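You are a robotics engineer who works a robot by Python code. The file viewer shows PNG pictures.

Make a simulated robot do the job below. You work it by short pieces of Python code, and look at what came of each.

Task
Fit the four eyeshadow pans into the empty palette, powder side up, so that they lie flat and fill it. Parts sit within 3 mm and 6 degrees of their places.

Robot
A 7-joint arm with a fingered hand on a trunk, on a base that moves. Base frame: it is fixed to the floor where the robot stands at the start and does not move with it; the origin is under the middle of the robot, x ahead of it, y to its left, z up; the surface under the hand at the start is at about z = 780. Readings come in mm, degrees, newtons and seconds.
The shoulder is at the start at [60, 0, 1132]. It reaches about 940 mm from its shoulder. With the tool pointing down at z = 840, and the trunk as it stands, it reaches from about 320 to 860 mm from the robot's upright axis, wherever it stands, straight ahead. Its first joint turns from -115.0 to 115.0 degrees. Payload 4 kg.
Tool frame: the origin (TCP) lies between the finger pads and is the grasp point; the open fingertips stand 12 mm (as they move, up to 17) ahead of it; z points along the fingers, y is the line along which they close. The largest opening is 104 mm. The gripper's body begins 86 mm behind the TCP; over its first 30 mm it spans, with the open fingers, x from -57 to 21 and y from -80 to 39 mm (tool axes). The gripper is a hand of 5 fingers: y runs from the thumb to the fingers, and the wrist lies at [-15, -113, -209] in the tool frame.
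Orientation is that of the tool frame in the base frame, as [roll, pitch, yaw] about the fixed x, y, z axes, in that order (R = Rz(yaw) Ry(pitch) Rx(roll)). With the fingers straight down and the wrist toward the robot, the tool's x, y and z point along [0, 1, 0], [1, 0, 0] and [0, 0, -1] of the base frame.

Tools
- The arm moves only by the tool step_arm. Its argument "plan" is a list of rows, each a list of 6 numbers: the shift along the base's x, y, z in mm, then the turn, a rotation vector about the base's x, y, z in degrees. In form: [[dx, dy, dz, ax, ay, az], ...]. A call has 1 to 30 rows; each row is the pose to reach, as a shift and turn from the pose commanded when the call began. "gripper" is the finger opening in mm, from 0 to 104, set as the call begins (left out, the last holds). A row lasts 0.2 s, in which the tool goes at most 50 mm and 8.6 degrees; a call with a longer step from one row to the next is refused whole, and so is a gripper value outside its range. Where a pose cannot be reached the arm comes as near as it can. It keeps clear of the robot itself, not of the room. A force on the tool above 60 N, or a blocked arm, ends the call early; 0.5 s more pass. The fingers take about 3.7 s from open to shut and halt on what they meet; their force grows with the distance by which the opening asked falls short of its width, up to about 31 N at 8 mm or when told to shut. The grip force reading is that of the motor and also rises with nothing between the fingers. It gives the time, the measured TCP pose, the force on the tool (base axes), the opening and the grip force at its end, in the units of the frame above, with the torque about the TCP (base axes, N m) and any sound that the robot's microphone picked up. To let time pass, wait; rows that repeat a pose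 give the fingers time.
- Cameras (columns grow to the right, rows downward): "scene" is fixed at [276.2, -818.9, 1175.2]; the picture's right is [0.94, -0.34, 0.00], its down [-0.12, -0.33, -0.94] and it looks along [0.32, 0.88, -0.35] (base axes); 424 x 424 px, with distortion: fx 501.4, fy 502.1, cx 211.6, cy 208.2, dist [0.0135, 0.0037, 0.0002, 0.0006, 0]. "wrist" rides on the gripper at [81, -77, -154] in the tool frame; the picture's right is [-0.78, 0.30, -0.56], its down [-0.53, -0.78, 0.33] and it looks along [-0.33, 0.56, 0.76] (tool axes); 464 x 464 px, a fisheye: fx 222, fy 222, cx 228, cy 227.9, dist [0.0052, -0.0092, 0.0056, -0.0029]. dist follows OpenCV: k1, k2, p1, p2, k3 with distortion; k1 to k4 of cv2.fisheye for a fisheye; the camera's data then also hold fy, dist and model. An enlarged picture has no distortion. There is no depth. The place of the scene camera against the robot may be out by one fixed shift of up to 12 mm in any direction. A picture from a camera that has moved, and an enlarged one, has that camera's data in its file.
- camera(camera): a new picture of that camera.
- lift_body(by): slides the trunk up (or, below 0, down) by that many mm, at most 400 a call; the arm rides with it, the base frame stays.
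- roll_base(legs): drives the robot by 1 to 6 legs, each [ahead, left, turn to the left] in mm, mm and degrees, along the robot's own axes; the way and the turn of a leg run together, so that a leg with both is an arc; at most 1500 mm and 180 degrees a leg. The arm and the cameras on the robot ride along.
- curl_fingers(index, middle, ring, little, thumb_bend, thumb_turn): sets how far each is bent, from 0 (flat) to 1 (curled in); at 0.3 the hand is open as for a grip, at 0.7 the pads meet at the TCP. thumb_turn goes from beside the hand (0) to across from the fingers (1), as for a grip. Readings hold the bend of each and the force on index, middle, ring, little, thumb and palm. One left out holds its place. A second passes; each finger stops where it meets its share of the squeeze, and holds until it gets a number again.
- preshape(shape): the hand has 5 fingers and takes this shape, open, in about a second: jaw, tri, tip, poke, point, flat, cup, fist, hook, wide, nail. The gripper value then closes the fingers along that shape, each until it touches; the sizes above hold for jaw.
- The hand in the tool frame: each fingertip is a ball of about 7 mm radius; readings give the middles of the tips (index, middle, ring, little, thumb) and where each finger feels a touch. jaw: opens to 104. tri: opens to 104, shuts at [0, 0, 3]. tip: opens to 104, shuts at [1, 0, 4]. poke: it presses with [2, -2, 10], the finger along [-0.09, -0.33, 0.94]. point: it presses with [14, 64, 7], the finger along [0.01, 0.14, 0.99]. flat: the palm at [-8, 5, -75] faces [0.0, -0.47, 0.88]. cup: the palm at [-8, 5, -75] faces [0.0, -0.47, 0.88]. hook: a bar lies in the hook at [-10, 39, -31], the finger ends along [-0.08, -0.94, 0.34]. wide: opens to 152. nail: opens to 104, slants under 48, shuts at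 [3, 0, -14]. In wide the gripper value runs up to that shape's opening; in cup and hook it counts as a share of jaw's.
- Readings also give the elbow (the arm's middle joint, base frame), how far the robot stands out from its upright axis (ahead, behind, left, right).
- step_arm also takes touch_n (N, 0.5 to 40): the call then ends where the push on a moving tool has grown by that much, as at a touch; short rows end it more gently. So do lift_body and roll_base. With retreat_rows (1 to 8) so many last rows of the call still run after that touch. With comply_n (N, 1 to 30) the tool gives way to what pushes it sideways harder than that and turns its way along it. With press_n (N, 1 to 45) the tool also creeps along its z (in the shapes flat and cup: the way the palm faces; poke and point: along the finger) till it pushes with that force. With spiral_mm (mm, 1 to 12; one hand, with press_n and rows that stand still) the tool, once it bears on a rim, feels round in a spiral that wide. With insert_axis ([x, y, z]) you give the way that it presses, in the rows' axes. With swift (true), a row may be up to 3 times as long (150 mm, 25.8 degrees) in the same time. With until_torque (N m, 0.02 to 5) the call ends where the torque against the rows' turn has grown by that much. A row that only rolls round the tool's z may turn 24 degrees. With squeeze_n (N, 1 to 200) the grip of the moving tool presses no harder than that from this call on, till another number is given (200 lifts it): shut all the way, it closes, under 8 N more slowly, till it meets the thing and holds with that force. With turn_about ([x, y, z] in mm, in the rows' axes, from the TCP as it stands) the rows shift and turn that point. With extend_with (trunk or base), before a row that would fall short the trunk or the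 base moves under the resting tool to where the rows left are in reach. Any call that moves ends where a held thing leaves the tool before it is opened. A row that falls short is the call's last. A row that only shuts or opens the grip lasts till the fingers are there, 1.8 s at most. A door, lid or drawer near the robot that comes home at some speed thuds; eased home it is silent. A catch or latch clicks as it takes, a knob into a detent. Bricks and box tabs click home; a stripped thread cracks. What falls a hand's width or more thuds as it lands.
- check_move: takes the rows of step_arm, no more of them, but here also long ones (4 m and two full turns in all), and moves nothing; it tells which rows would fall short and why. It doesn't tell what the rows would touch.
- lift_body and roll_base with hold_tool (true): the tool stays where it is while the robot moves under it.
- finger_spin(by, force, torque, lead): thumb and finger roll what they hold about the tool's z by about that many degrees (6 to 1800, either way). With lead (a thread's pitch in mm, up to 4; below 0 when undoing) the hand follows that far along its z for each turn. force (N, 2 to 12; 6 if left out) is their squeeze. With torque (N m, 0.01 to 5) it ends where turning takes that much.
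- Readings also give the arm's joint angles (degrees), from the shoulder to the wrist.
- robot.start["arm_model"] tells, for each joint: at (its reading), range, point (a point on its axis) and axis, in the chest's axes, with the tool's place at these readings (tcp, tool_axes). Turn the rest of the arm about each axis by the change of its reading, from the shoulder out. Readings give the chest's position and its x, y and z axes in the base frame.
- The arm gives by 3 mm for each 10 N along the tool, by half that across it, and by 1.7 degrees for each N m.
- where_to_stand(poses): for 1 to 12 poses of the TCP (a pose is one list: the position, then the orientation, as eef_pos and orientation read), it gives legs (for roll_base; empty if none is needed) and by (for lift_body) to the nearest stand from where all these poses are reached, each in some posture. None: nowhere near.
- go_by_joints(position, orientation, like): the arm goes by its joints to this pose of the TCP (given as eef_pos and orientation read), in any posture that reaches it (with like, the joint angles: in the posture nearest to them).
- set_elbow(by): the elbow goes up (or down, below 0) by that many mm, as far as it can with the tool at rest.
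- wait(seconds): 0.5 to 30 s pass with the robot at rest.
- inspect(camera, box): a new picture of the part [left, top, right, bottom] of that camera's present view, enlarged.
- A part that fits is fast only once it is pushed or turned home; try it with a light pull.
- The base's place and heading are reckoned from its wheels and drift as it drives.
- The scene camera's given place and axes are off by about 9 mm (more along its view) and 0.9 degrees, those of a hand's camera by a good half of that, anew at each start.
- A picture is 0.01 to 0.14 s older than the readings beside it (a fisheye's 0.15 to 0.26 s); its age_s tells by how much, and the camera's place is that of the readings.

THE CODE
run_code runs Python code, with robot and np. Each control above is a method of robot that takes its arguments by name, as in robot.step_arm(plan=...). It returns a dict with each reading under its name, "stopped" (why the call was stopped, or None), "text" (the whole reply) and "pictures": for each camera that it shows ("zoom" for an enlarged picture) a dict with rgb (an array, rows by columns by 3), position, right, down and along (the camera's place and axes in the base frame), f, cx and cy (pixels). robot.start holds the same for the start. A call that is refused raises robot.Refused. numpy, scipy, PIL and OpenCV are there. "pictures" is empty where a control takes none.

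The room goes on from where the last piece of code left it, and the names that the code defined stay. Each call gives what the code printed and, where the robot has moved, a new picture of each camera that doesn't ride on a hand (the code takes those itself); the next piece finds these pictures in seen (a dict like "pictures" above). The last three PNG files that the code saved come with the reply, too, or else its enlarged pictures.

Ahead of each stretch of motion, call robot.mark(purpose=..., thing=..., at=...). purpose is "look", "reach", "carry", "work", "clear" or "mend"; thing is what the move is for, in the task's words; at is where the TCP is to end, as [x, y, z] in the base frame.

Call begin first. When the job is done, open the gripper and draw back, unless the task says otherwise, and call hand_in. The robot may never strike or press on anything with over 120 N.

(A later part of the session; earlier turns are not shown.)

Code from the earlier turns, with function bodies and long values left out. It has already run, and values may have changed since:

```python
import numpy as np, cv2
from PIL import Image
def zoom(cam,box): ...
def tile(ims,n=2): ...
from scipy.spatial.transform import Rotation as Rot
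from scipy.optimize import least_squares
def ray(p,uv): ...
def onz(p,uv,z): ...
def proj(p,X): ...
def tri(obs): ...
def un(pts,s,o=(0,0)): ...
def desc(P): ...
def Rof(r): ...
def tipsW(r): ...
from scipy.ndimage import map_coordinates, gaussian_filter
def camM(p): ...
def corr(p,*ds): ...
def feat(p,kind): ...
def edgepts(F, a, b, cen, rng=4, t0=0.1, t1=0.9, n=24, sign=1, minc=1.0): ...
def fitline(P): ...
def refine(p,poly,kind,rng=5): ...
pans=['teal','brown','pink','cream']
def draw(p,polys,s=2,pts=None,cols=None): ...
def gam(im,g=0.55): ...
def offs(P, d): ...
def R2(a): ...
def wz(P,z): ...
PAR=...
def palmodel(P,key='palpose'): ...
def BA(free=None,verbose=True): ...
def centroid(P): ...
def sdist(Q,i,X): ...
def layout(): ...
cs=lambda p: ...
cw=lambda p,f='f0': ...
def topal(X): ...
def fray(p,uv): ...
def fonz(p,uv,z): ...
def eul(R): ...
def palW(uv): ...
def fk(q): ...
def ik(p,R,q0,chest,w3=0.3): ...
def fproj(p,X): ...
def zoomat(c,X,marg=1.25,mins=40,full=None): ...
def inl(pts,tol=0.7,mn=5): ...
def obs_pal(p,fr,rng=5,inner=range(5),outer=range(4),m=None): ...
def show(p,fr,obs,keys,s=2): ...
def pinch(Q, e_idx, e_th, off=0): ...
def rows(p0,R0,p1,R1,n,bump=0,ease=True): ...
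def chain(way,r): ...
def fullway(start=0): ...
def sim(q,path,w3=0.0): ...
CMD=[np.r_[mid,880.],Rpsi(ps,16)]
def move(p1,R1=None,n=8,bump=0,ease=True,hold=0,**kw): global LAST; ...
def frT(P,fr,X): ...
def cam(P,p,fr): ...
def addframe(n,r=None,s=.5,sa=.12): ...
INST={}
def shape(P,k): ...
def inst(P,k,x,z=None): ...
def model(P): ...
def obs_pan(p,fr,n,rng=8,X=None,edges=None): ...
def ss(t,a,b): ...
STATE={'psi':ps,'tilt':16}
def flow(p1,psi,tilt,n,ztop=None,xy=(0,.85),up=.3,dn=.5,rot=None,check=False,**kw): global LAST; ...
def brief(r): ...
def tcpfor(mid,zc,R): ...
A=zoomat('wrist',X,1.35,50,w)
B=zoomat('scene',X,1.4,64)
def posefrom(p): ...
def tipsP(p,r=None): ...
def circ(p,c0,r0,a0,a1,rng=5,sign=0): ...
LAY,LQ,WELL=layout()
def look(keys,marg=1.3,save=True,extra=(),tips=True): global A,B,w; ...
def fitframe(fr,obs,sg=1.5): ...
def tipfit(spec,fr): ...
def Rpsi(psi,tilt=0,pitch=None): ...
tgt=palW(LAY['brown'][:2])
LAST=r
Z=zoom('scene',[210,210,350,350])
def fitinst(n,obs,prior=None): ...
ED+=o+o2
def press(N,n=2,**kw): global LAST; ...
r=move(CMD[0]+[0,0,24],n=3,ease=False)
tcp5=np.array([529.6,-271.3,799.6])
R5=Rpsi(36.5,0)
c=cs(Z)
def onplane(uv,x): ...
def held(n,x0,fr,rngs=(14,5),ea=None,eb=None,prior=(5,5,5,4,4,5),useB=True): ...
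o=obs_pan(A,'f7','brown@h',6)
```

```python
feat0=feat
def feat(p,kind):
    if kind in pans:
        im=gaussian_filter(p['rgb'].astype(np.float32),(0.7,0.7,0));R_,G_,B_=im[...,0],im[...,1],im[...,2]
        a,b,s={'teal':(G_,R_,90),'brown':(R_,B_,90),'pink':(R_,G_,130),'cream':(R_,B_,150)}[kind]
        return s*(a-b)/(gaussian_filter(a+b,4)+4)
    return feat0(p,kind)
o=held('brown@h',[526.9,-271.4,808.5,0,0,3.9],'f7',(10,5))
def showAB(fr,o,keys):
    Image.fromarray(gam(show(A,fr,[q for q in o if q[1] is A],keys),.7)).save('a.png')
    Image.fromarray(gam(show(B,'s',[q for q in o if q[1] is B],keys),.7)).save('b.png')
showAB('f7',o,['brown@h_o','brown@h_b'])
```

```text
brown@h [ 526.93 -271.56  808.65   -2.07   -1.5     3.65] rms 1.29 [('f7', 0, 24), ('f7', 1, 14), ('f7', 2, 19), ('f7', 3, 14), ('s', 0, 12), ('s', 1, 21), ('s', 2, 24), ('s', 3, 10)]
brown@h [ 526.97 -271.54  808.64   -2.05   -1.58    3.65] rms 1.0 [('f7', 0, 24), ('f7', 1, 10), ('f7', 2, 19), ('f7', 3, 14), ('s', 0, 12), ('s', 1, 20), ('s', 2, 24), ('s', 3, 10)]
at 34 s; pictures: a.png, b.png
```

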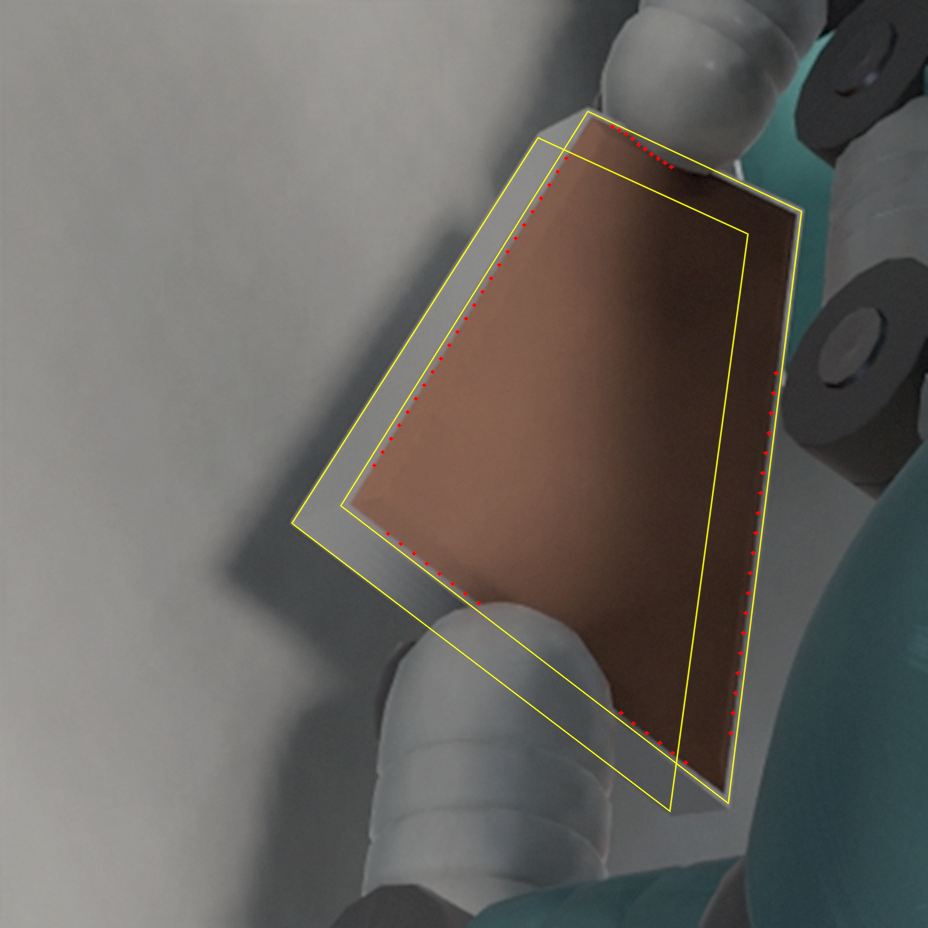

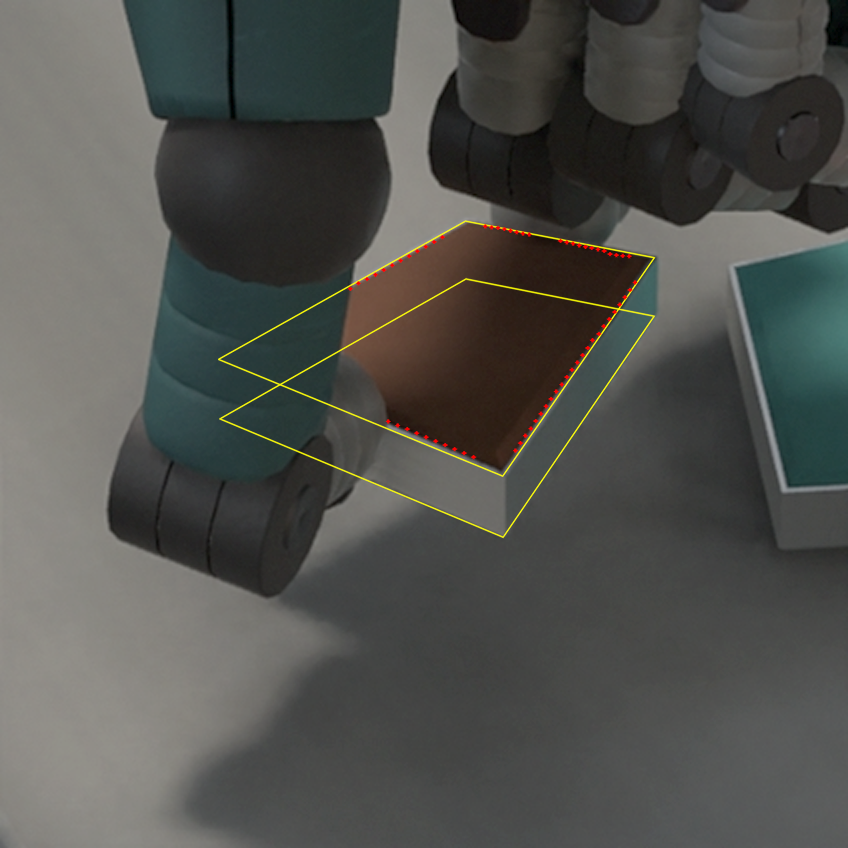

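```python
CMD[0][2]=795.
def relpan(n):
    x=PAR[n];return CMD[1].T@(x[:3]-CMD[0]),STATE['psi']-x[5]
def placepose(k,n,off,ztop,tilt=0,dth=0):
    rel,dpsi=relpan(n);psi=LAY[k][2]+PAR['palpose'][2]+dpsi+dth
    return np.r_[palW(LAY[k][:2]+off),ztop]-Rpsi(psi,tilt)@rel,psi
def lidclear(p,R):
    pts=np.array([[-47,27,-31.5],[-47,33,-38],[-47,-11,-45],[-58,25,-75],[-58,0,-90],[-36,30,-24],[0,58,-22],[0,56,-42],[-8,56,-22],[8,56,-22]])
    U=np.array([topal(p+R@q) for q in pts]);return (72+(U[:,2]-12.4)*.425-U[:,0])*.92
zt=PAR['zt'][0]
pf,psi=placepose('brown','brown@h',np.array([-12.,-2.5]),zt+17.3,10);print(pf,psi,lidclear(pf,Rpsi(psi,10)))
if flow(pf+[0,0,9],psi,10,11,ztop=808,dn=.55,xy=(0,.95),check=True):
    r=flow(pf+[0,0,9],psi,10,11,ztop=808,dn=.55,xy=(0,.95));brief(r)
    rv=Rot.from_matrix(Rpsi(psi,12)@Rpsi(psi,0).T).as_rotvec(degrees=True)
    PAR['brown@h']=np.r_[palW(LAY['brown'][:2]+[-12,-2.5]),zt+26.3,rv[:2],LAY['brown'][2]+PAR['palpose'][2]]
    look(['wall'],marg=1.15,extra=['brown@h','outer'])
    Z=zoom('scene',[290,200,424,334]);Image.fromarray(gam(draw(Z,[]),.6)).save('c.png')
```

```text
[ 686.88 -282.78  784.3 ] 75.20785519415608 [ 5.72  8.45 18.12 20.5  31.98 10.36 35.36 46.49 29.   42.26]
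max step 23.00975874327246 4.658717481930761
every row is in reach
fingertips at the last pose, as now bent (base frame): [[690.0, -257.0, 808.0], [685.0, -286.0, 852.0], [698.0, -292.0, 862.0], [709.0, -295.0, 869.0], [676.0, -308.0, 809.0]]
time: 36.4
eef_pos: [687.0, -282.8, 795.4]
orientation: [-180.0, 9.9, 165.1]
force: [0.2, 0.6, -0.3]
wrist_torque: [0.01, 0.0, -0.01]
finger_gap: 38.1
grip_force: 4.6
bend: [0.66, 0.99, 1.0, 1.0, 0.45, 1.0]
finger forces: [4.2, 0.0, 0.0, 0.0, 4.2, 0.1]
fingertips: [[0.1, 26.6, -14.2], [-9.3, -2.6, -56.4], [-25.1, -5.0, -64.5], [-37.1, -6.0, -69.2], [0.9, -26.6, -15.0]]
touch: [[0.7, 21.5, -11.9], -, -, -, [-0.3, -21.3, -11.4]]
joint angles: [22.9, 60.4, 3.1, 88.5, -122.1, -42.8, 32.2]
chest position: [123.5, -215.4, 1130.9]
cmd [ 686.88 -282.78  793.3 ] [180.    10.   165.21]
picture pose [ 686.34 -284.72  795.11] [-179.98   10.07  165.04]
at 36 s; pictures: scene, a.png, b.png, c.png
```

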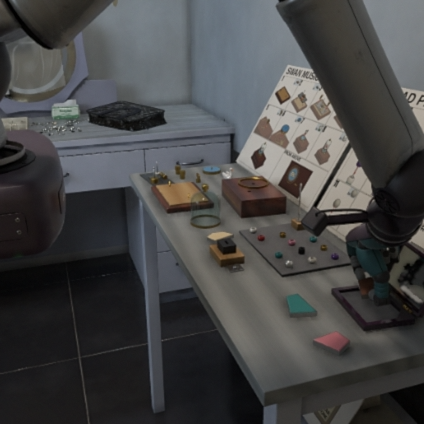

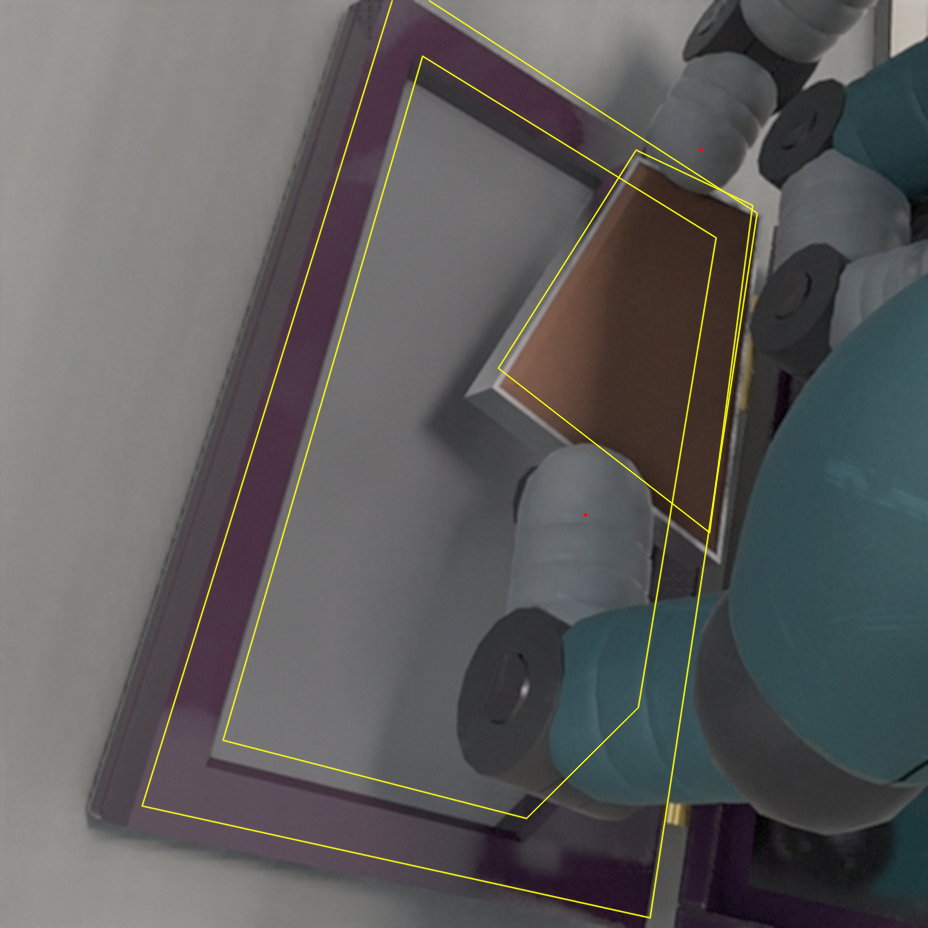

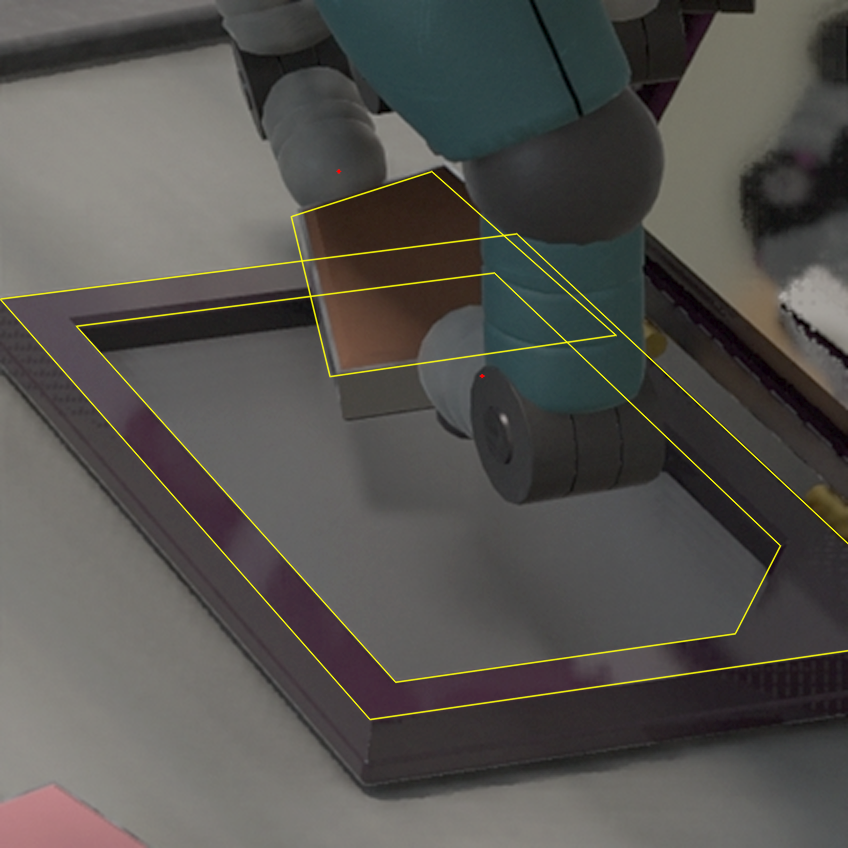

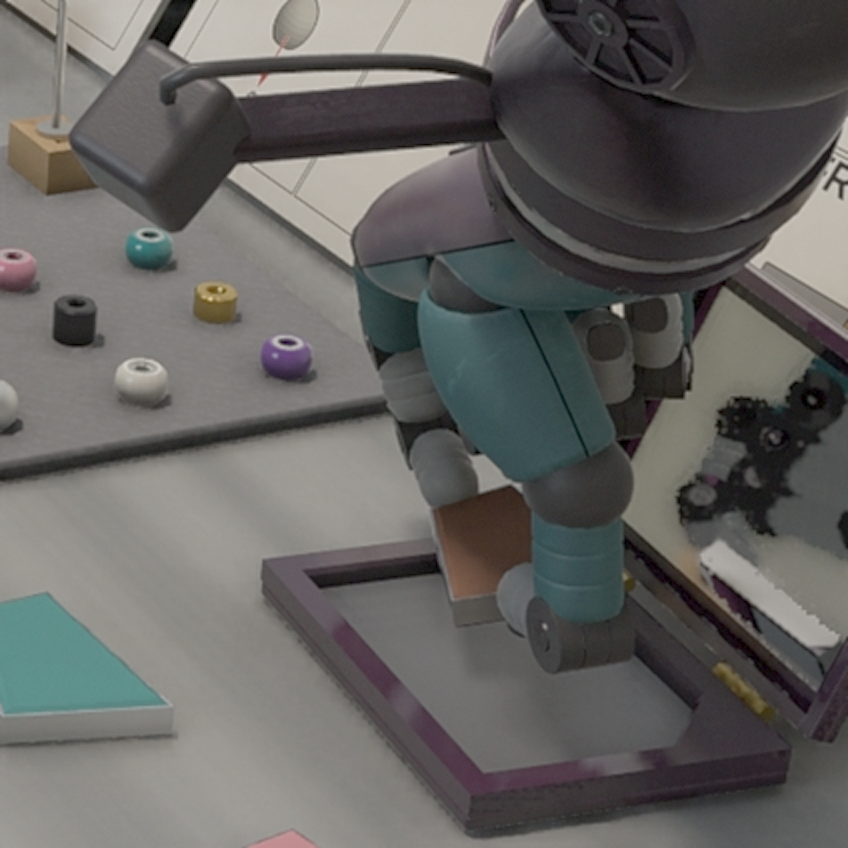

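```python
def hand_caps(p_w,fr):
    a,R=posefrom(p_w);t=np.array(LAST['fingertips']);S_=[]
    for s in np.linspace(0,1,5):
        S_+=[(t[0]+s*np.array([0,17,-9]),8.5),(t[4]+s*np.array([0,-20,-9]),9.5+2*s)]
        S_+=[(t[4]+[0,-20,-9]+s*np.array([0,2,-32]),12+2*s),(t[0]+[0,17,-9]+s*np.array([0,0,-24]),9.5)]
    return [(frT(PAR,fr,a+R@c),r) for c,r in S_]
MASK=[]
def unmasked(p,fr,pts):
    c=cam(PAR,p,fr);ok=np.ones(len(pts),bool)
    D=np.array([ray(c,q) for q in pts]).reshape(-1,3)
    for X,r in MASK: ok&=np.linalg.norm(np.cross(X-c['position'],D),axis=1)>r
    return pts[ok]
def obs_pan(p,fr,n,rng=8,X=None,edges=None):
    k=n.split('@')[0];X=model(PAR)[n] if X is None else X;uv=proj(cam(PAR,p,fr),X);F=feat(p,k);out=[]
    for i in (range(len(X)) if edges is None else edges):
        pts=inl(unmasked(p,fr,edgepts(F,uv[i],uv[(i+1)%len(X)],uv.mean(0),rng,t0=.06,t1=.94,n=28,minc=2.0)),mn=4)
        if pts is not None: out.append((fr,p,n,i,pts,1.0))
    return out
def report(n):
    k=n.split('@')[0];x=PAR[n];m=model(PAR)
    U=np.array([topal(q) for q in m[n+'_b']]);th=x[-1]-PAR['palpose'][2]-LAY[k][2]
    print(n,'bottom centroid offset (u,v)',centroid(U)-LAY[k][:2],'dtheta',round(float((th+180)%360-180),2),'bottom z',U[:,2]);print('corner offsets',(U[:,:2]-LQ[k]).ravel())
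    return centroid(U)-LAY[k][:2],(th+180)%360-180
look(['wall'],marg=1.15,save=False)
addframe('f8',s=.8,sa=.15)
for rng in(16,5): o=obs_pal(A,'f8',rng,[0,3,4],[0]);fitframe('f8',o)
MASK=hand_caps(A,'f8')
o2=held('brown@h',PAR['brown@h'],'f8');report('brown@h')
showAB('f8',o+o2,['brown@h_o','wall','floor'])
```

```text
picture pose [ 686.34 -284.72  795.11] [-179.98   10.07  165.04]
f8 [ 1.7   1.57 -0.44  0.   -0.   -0.05] rms 0.4222404870412022
f8 [ 1.72  1.57 -0.48  0.01 -0.01 -0.05] rms 0.4182277487460795
brown@h [ 687.45 -284.41  808.24   -4.19  -11.81   41.85] rms 0.24 [('f8', 0, 28), ('f8', 1, 4), ('f8', 2, 17), ('f8', 3, 12), ('s', 0, 28), ('s', 3, 7)]
brown@h [ 687.49 -284.37  808.16   -4.11  -11.6    41.91] rms 0.26 [('f8', 0, 28), ('f8', 1, 6), ('f8', 2, 21), ('f8', 3, 10), ('s', 0, 28), ('s', 3, 6)]
brown@h bottom centroid offset (u,v) [-9.43 -3.73] dtheta -0.38 bottom z [16.7  17.85 22.28 24.47]
corner offsets [ -9.13  -3.68  -9.    -3.75  -9.47  -3.78 -10.01  -3.73]
at 36 s; pictures: a.png, b.png
```

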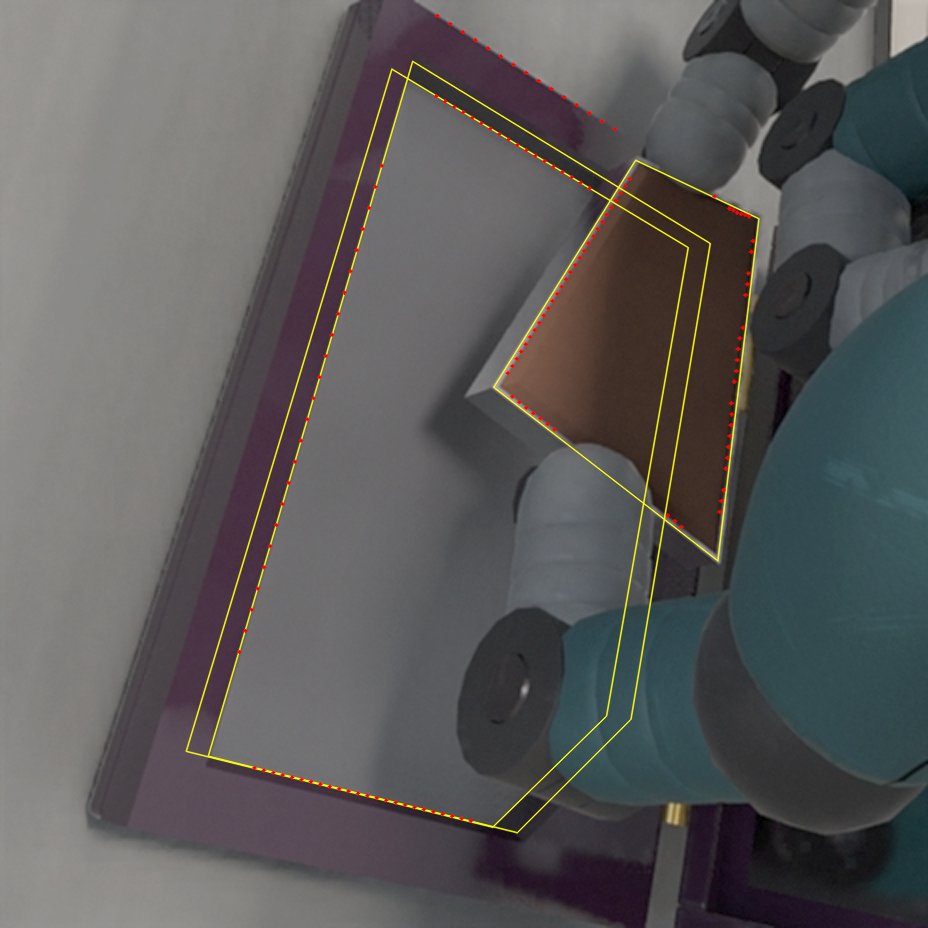

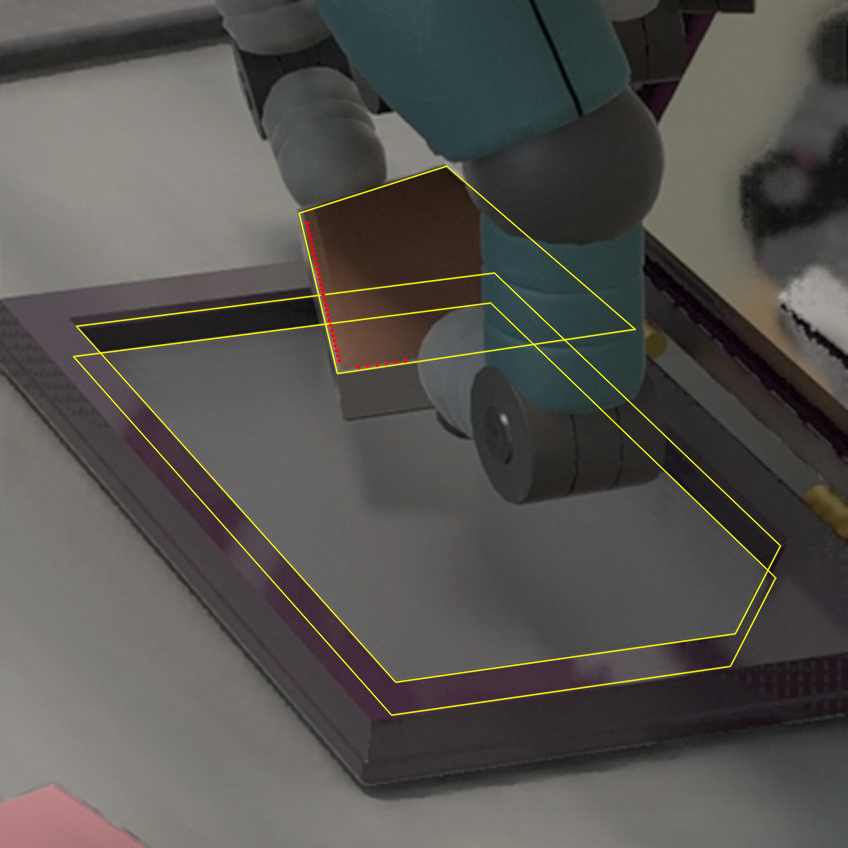

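```python
ED+=o
def dW(du,dv,dz=0): return np.r_[R2(PAR['palpose'][2])@[du,dv],dz]
r=move(CMD[0]+dW(-.7,.7,-8.3),n=4,touch_n=2.5);brief(r)
robot.mark(purpose='clear',thing='brown eyeshadow pan',at=CMD[0].tolist())
r=move(CMD[0]+[0,0,0.0],n=1,gripper=47);brief(r)
look(['wall'],marg=1.15,extra=['outer'])
```

```text
time: 37.7
eef_pos: [685.2, -282.1, 785.9]
orientation: [-180.0, 9.9, 165.1]
force: [0.3, 0.3, 0.4]
wrist_torque: [0.02, 0.02, 0.04]
finger_gap: 38.1
grip_force: 4.8
bend: [0.66, 0.99, 1.0, 1.0, 0.45, 1.0]
finger forces: [4.3, 0.1, 0.1, 0.1, 4.3, 0.1]
fingertips: [[0.1, 26.6, -14.2], [-9.3, -2.6, -56.4], [-25.1, -5.0, -64.5], [-37.1, -6.0, -69.2], [0.9, -26.6, -15.0]]
touch: [[-0.2, 20.8, -12.0], -, -, -, [-0.6, -21.0, -10.7]]
joint angles: [23.0, 61.5, 3.3, 88.1, -121.5, -42.2, 31.3]
chest position: [123.5, -215.4, 1130.9]
cmd [ 686.27 -282.01  785.  ] [180.    10.   165.21]
time: 39.2
eef_pos: [685.1, -281.8, 785.7]
orientation: [-180.0, 9.9, 165.1]
force: [1.0, -0.1, -0.4]
mean force: [0.22, 0.21, 0.02]
wrist_torque: [0.08, -0.02, -0.01]
finger_gap: 47.0
grip_force: 0.0
bend: [0.6, 0.93, 0.97, 0.97, 0.39, 1.0]
finger forces: [0.0, 0.0, 0.0, 0.1, 0.0, 0.0]
fingertips: [[0.9, 31.0, -14.1], [-9.4, -4.3, -46.3], [-24.9, -5.6, -58.4], [-36.6, -7.9, -64.1], [1.2, -30.9, -15.0]]
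joint angles: [23.0, 61.5, 3.4, 88.2, -121.5, -42.2, 31.3]
chest position: [123.5, -215.4, 1130.9]
cmd [ 686.27 -282.01  785.  ] [180.    10.   165.21]
picture pose [ 686.34 -283.17  785.96] [-179.94   10.18  164.95]
at 39 s; pictures: scene, a.png, b.png
```

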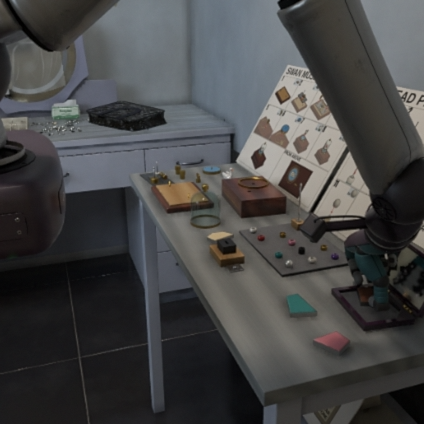

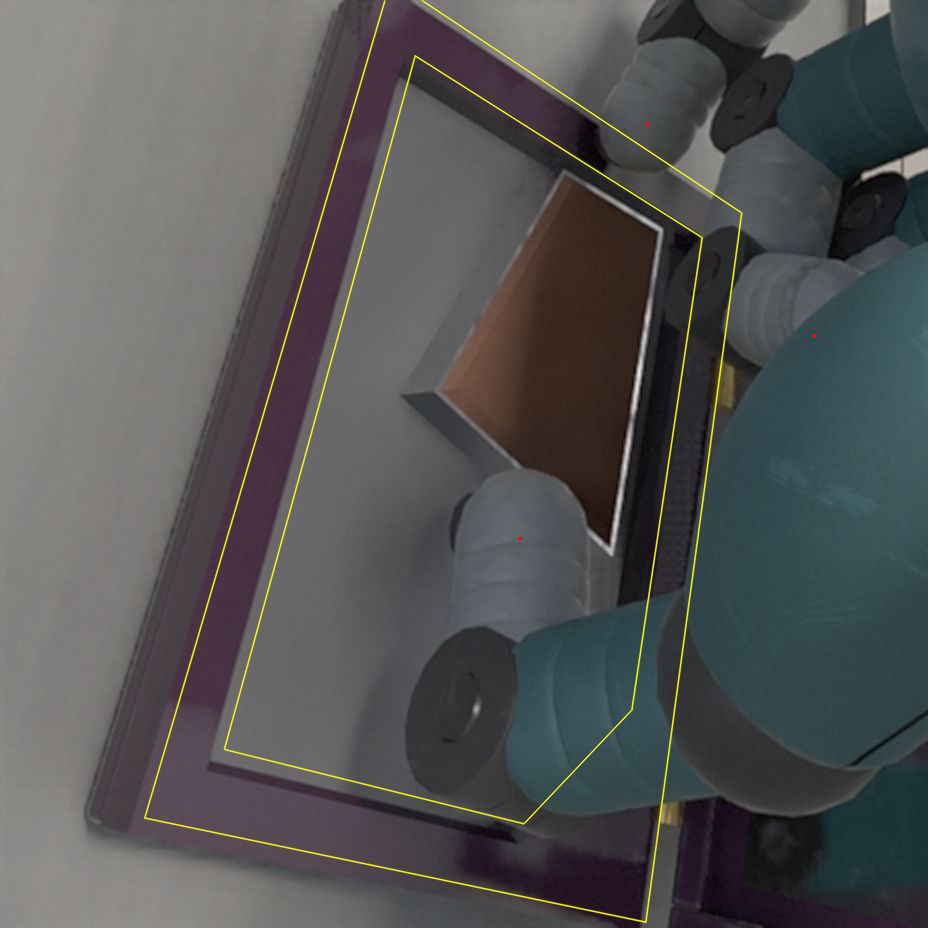

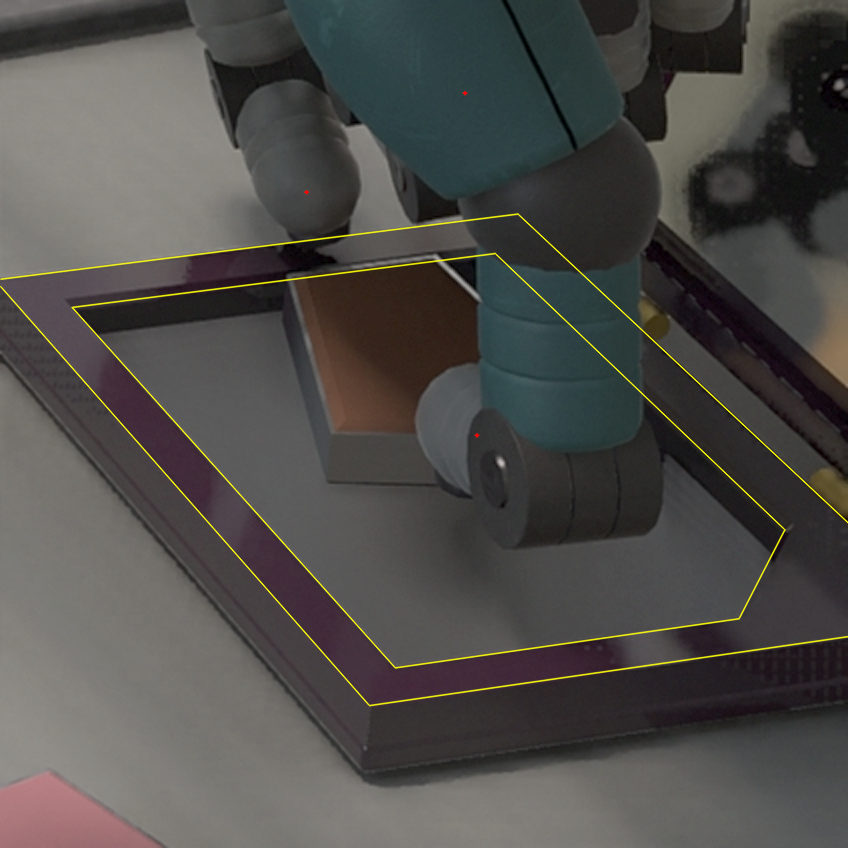

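```python
NF=[9]
def newframe(inner=(0,3,4),outer=(0,),rngs=(16,5),keep=True):
    global MASK
    fr='f%d'%NF[0];NF[0]+=1;addframe(fr,s=.8,sa=.15)
    for rng in rngs: o=obs_pal(A,fr,rng,inner,outer);fitframe(fr,o)
    MASK=hand_caps(A,fr)
    if keep: ED.extend(o)
    TP=frT(PAR,fr,tipsP(A));print('tips (palette frame)',topal(TP[0]),topal(TP[4]),'tcp-cmd',frT(PAR,fr,posefrom(A)[0])-CMD[0])
    return fr,o
def inwell(n,off,fr,rngs=(12,5),ea=None,eb=None,useA=True,useB=True):
    k=n.split('@')[0];INST[n]=(k,'well');PAR[n]=np.r_[palW(LAY[k][:2]+off),LAY[k][2]+PAR['palpose'][2]]
    for rng in rngs:
        o=(obs_pan(A,fr,n,rng,edges=ea) if useA else [])+(obs_pan(B,'s',n,rng,edges=eb) if useB else []);fitinst(n,o)
    report(n);return o
fr,o=newframe()
o2=inwell('brown@w',[-10,-3],fr);ED+=o2
showAB(fr,o+o2,['brown@w_o','wall'])
m=model(PAR);U=np.array([topal(q)[:2] for q in m['brown@w_o']])
def vpush(U,D=34):
    e1=(U[1]-U[0])/np.linalg.norm(U[1]-U[0]);e2=(U[3]-U[0])/np.linalg.norm(U[3]-U[0])
    n1=np.array([-e1[1],e1[0]]);n2=np.array([e2[1],-e2[0]])
    s=least_squares(lambda s:np.linalg.norm(s*e1+6.9*n1-s*e2-7.8*n2)-D,15.).x[0]
    a=U[0]+s*e1+6.9*n1;b=U[0]+s*e2+7.8*n2;return a,b,(a+b)/2,np.degrees(np.arctan2(*(a-b)[::-1])),s
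print(vpush(U));print(vpush(LQ['brown']+[.7,.7]))
```

```text
f9 [ 1.77  1.1  -0.1  -0.    0.01 -0.04] rms 0.3780283543356476
f9 [ 1.78  1.1  -0.12  0.    0.01 -0.03] rms 0.3713114650230445
tips (palette frame) [36.82 91.22 18.72] [27.08 30.09 19.62] tcp-cmd [ 1.85 -0.06  0.84]
brown@w [ 688.98 -283.55   42.59] rms 0.8 [('f9', 0, 28), ('f9', 1, 26), ('f9', 2, 14), ('f9', 3, 12), ('s', 0, 28), ('s', 1, 22), ('s', 3, 6)]
brown@w [ 688.98 -283.56   42.49] rms 0.92 [('f9', 0, 28), ('f9', 1, 26), ('f9', 2, 13), ('f9', 3, 12), ('s', 0, 28), ('s', 1, 22), ('s', 3, 6)]
brown@w bottom centroid offset (u,v) [-9.51 -2.42] dtheta 0.19 bottom z [4.43 4.43 4.43 4.43]
corner offsets [-9.47 -2.49 -9.59 -2.44 -9.59 -2.37 -9.43 -2.37]
(array([14.99, 63.27]), array([29.64, 32.59]), array([22.32, 47.93]), np.float64(115.52683156315935), np.float64(17.041189815293283))
(array([25.22, 66.47]), array([39.77, 35.73]), array([32.5, 51.1]), np.float64(115.33372451107806), np.float64(17.041189815293293))
at 39 s; pictures: a.png, b.png
```

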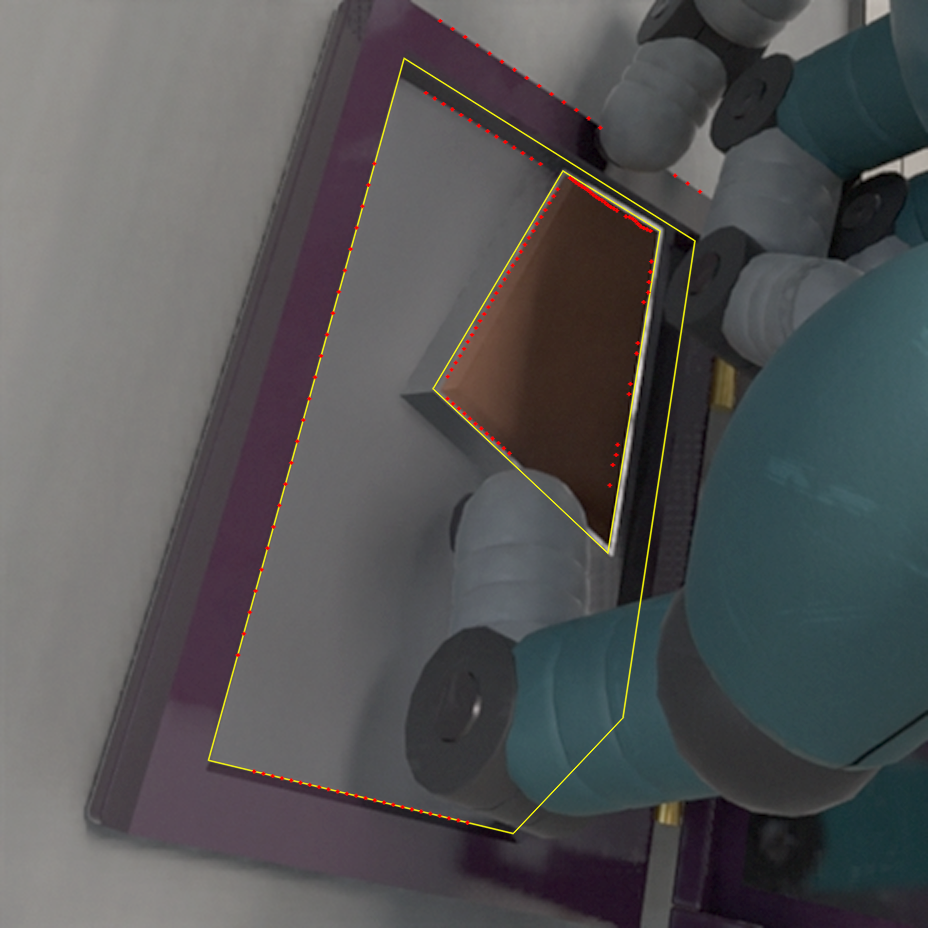

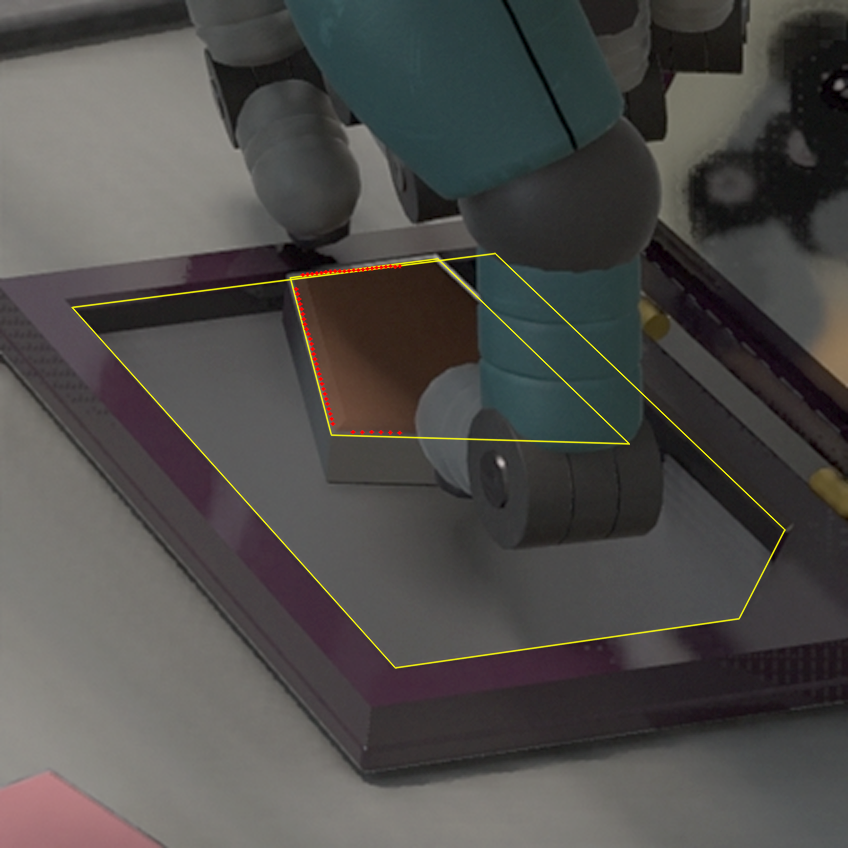

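```python
ED=[q for q in ED if not(q[0]=='f9' and q[2]=='brown@w' and q[3]==2)]
def feat(p,kind):
    if kind in pans:
        im=gaussian_filter(p['rgb'].astype(np.float32),(0.7,0.7,0));R_,G_,B_=im[...,0],im[...,1],im[...,2]
        a,b,s={'teal':(G_,R_,90),'brown':(R_,B_,90),'pink':(R_,G_,130),'cream':(R_,B_,150)}[kind]
        return s*(a-b)/(gaussian_filter(a+b,14)+4)
    return feat0(p,kind)
a,b,mp,ang,_=vpush(U);psi=ang+PAR['palpose'][2]
R=Rpsi(psi,0);TMn=np.array([1.5,0,-14.5])
st_=np.r_[palW(mp-4.5*np.array([.903,.431])),zt+13.8]-R@TMn-[1.5,0.3,0.6]
en_=st_+dW(*(np.array([32.5,51.1])-mp+4.5*np.array([.903,.431])))
print(st_,en_,psi,lidclear(en_+[1.5,0,0],R))
for s in np.linspace(0,1,6): print(lidclear(CMD[0]+(st_+[0,0,6]-CMD[0])*s+[1.8,0,0],Rpsi(STATE['psi']+(psi-STATE['psi'])*s,10*(1-s))).min(),end=' ')
robot.mark(purpose='reach',thing='brown eyeshadow pan',at=st_.tolist())
kw=dict(n=8,ztop=CMD[0][2]+6,up=.25,dn=.7,xy=(.08,.95))
if flow(st_+[0,0,5],psi,0,check=True,**kw):
    r=flow(st_+[0,0,5],psi,0,gripper=19.5,**kw);brief(r)
    look(['wall'],marg=1.15,save=False);fr,o=newframe();showAB(fr,o,['brown@w_o','wall'])
```

```text
[ 669.32 -293.91  779.51] [ 684.05 -290.43  779.51] 109.0737684303146 [13.71 18.63  3.92 20.79 16.75 21.1  61.3  68.33 53.87 67.15]
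4.988842564638625 8.620410990637101 12.823762716881749 16.463334335629206 17.412653183682178 19.09860005586199 max step 4.378014930032006 6.187162898718878
every row is in reach
fingertips at the last pose, as now bent (base frame): [[658.0, -265.0, 800.0], [679.0, -295.0, 833.0], [695.0, -292.0, 844.0], [706.0, -290.0, 850.0], [678.0, -324.0, 801.0]]
time: 41.4
eef_pos: [669.5, -295.8, 784.5]
orientation: [180.0, -0.3, -160.8]
force: [0.7, -0.7, 0.7]
wrist_torque: [0.03, -0.02, 0.0]
finger_gap: 18.4
grip_force: 0.0
bend: [0.72, 0.93, 0.95, 0.96, 0.5, 1.0]
finger forces: [0.1, 0.0, 0.0, 0.0, 0.0, 0.0]
fingertips: [[2.1, 17.2, -12.1], [-9.4, -4.3, -46.3], [-25.0, -7.1, -54.9], [-35.6, -9.4, -62.0], [3.3, -17.2, -15.1]]
joint angles: [14.2, 70.1, -7.7, 67.1, -142.5, -73.0, 31.5]
chest position: [123.7, -215.3, 1131.0]
cmd [ 669.32 -293.91  784.51] [-180.      0.   -160.93]
picture pose [ 668.6  -296.01  785.11] [-179.89   -0.17 -160.85]
f10 [ 1.43  1.31  0.54  0.    0.   -0.06] rms 0.4557345394824937
f10 [ 1.47  1.38  0.33 -0.01  0.01 -0.06] rms 0.5203419360902313
tips (palette frame) [ 9.69 60.19 16.7 ] [23.45 28.65 19.77] tcp-cmd [ 0.75 -0.72  0.92]
at 41 s; pictures: scene, a.png, b.png
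```

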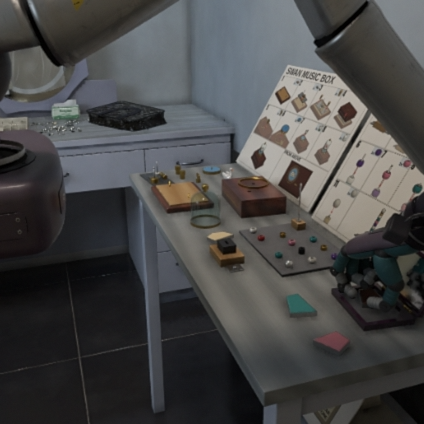

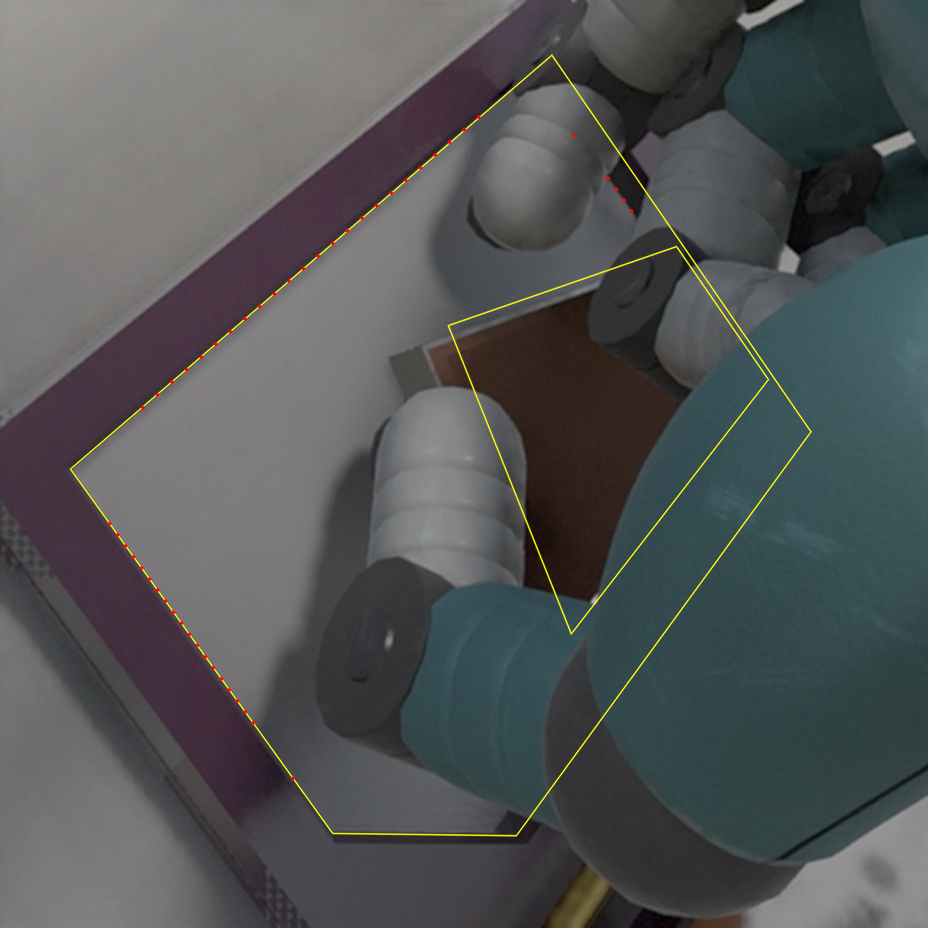

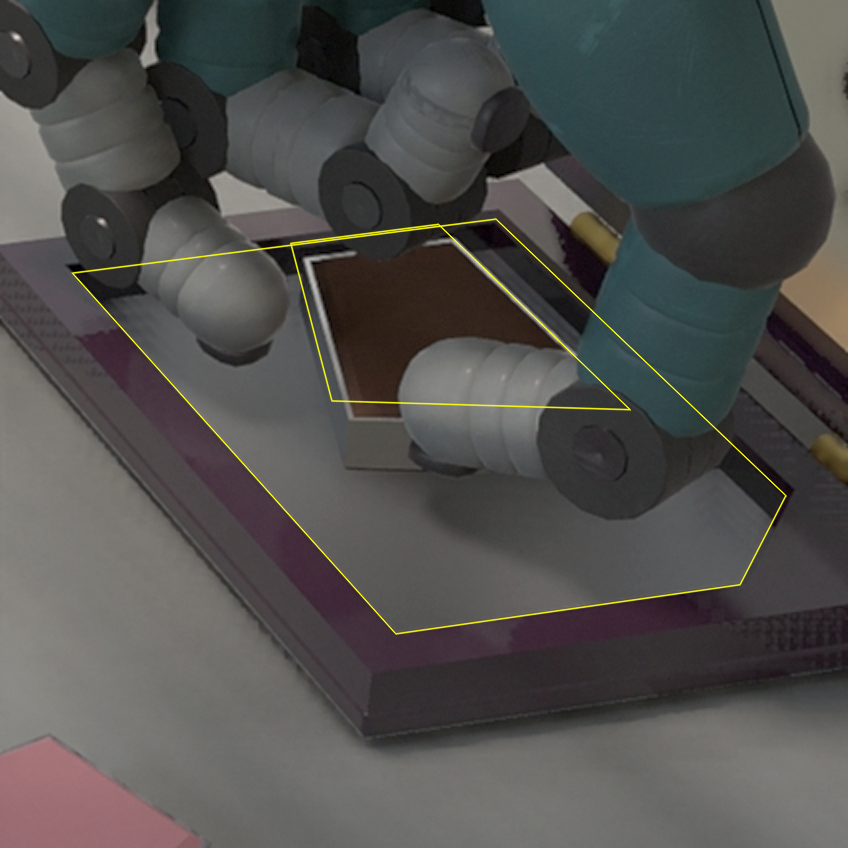

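```python
ED=[q for q in ED if not(q[0]=='f10' and q[3]==0)]
o2=inwell('brown@w2',[-9.7,-7.5],fr,ea=[0,3]);
m=model(PAR);U=np.array([topal(q)[:2] for q in m['brown@w2_o']])
TT=tipfit({0:(((531,194),0,200),((234,297),-60,170)),4:(((451,462),190,350),((462,398),130,280))},fr)
print(topal(TT[0]),topal(TT[4]))
for n,a,b in(('IP',(372,645),(598,453)),('DIP',(552,48),(98,237)),('midDIP',(632,284),(362,207))):
    X,e=tri([(cw(A,fr),un(a,2)),(cs(B),un(b,2))]);print(n,topal(X),np.array(e),CMD[1].T@(X-frT(PAR,fr,posefrom(A)[0])))
print('gaps',sdist(U,0,topal(TT[0])[:2])-6.9,sdist(U,3,topal(TT[4])[:2])-7.8)
```

```text
brown@w2 [ 688.27 -287.82   42.44] rms 0.91 [('f10', 0, 22), ('s', 0, 16), ('s', 1, 17), ('s', 2, 8)]
brown@w2 [ 688.25 -287.86   42.37] rms 0.9 [('f10', 0, 21), ('s', 0, 15), ('s', 1, 18), ('s', 2, 8)]
brown@w2 bottom centroid offset (u,v) [-9.75 -6.77] dtheta 0.07 bottom z [4.43 4.43 4.43 4.43]
corner offsets [-9.73 -6.8  -9.78 -6.78 -9.78 -6.76 -9.72 -6.75]
0 [530.55 194.16] r 6.77
0 [232.76 297.77] r 7.12
tip 0 [ 662.25 -278.55  798.87] [0.06 0.06]
4 [451.1  460.15] r 7.62
4 [461.02 399.82] r 7.62
tip 4 [ 673.12 -310.92  800.39] [0.09 0.09]
[ 9.4  60.63 18.06] [23.83 29.69 19.58]
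IP [28.7   7.39 24.93] [0.15 0.15] [  7.67 -38.62 -20.31]
DIP [-2.43 74.55 20.51] [0.06 0.06] [  6.81  35.41 -15.88]
midDIP [19.92 50.47 35.39] [0.1 0.1] [ -2.97   4.05 -30.76]
gaps 5.611166630570091 0.19536376120044263
at 41 s; pictures: none, as the robot has not moved
```

```python
def path(pts,Rs=None,**kw):
    global LAST
    p0,R0=CMD[0].copy(),CMD[1];Rs=Rs or [R0]*len(pts)
    pl=[np.r_[np.array(p)-p0,Rot.from_matrix(R@R0.T).as_rotvec(degrees=True)].tolist() for p,R in zip(pts,Rs)]
    r=robot.step_arm(plan=pl,**kw);LAST=r
    if r['stopped']: CMD[0]=np.array(r['eef_pos']);CMD[1]=Rof(r);print('STOPPED',r['stopped'])
    else: CMD[0]=np.array(pts[-1],float);CMD[1]=Rs[-1]
    return r
m0=np.array([16.6,45.2]);Rp=Rpsi(STATE['psi'],4,3);tm=np.array([2.7,0,-14.]);comp=CMD[1]@tm-Rp@tm
wp_=[(17,42.5,-1),(17.7,41.5,-3.5),(20,42.5,-4.1),(23,44.2,-4.1),(26,46.4,-4.1),(29,48.6,-4.1),(31,50.1,-4.1),(32.5,51.2,-4.1),(33.3,51.9,-4.1),(33.7,52.3,-4.1)]
pts=[CMD[0]+comp*(.5 if i==0 else 1)+dW(u-m0[0],v-m0[1],z) for i,(u,v,z) in enumerate(wp_)]
print(lidclear(pts[-1]+[.8,0,0],Rp))
robot.mark(purpose='work',thing='brown eyeshadow pan',at=pts[-1].tolist())
r=path(pts,[Rpsi(STATE['psi'],2,1.5)]+[Rp]*9,touch_n=3);brief(r)
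look(['wall'],marg=1.15,save=False);fr,o=newframe(inner=(3,4),outer=());showAB(fr,o,['wall','outer'])
```

```text
[14.62 19.89  4.56 23.52 19.51 21.49 61.18 68.89 53.93 66.77]
time: 44.0
eef_pos: [686.5, -288.8, 781.0]
orientation: [177.0, 4.0, -160.9]
force: [0.2, 0.9, 0.0]
wrist_torque: [-0.02, 0.01, -0.01]
finger_gap: 20.5
grip_force: 0.0
bend: [0.72, 0.93, 0.95, 0.96, 0.5, 1.0]
finger forces: [0.6, 0.0, 0.0, 0.0, 0.1, 0.0]
fingertips: [[2.1, 17.2, -12.1], [-9.4, -4.3, -46.3], [-25.0, -7.1, -54.9], [-35.6, -9.4, -62.0], [2.6, -17.9, -16.1]]
touch: [[-1.6, 12.0, -7.5], -, -, -, -]
joint angles: [16.0, 72.5, -5.8, 63.4, -140.1, -74.2, 28.8]
chest position: [123.7, -215.3, 1131.0]
cmd [ 687.79 -287.77  780.65] [ 176.99    3.99 -161.14]
picture pose [ 688.64 -289.23  780.65] [ 177.15    4.07 -160.95]
f11 [-0.61  0.52  0.13 -0.01 -0.03  0.09] rms 0.29675961949104557
f11 [-0.61  0.53  0.13 -0.01 -0.03  0.1 ] rms 0.31067635780839475
tips (palette frame) [26.27 67.1  12.72] [40.9  35.02 14.94] tcp-cmd [ 0.23 -0.92  0.13]
at 44 s; pictures: scene, a.png, b.png
```

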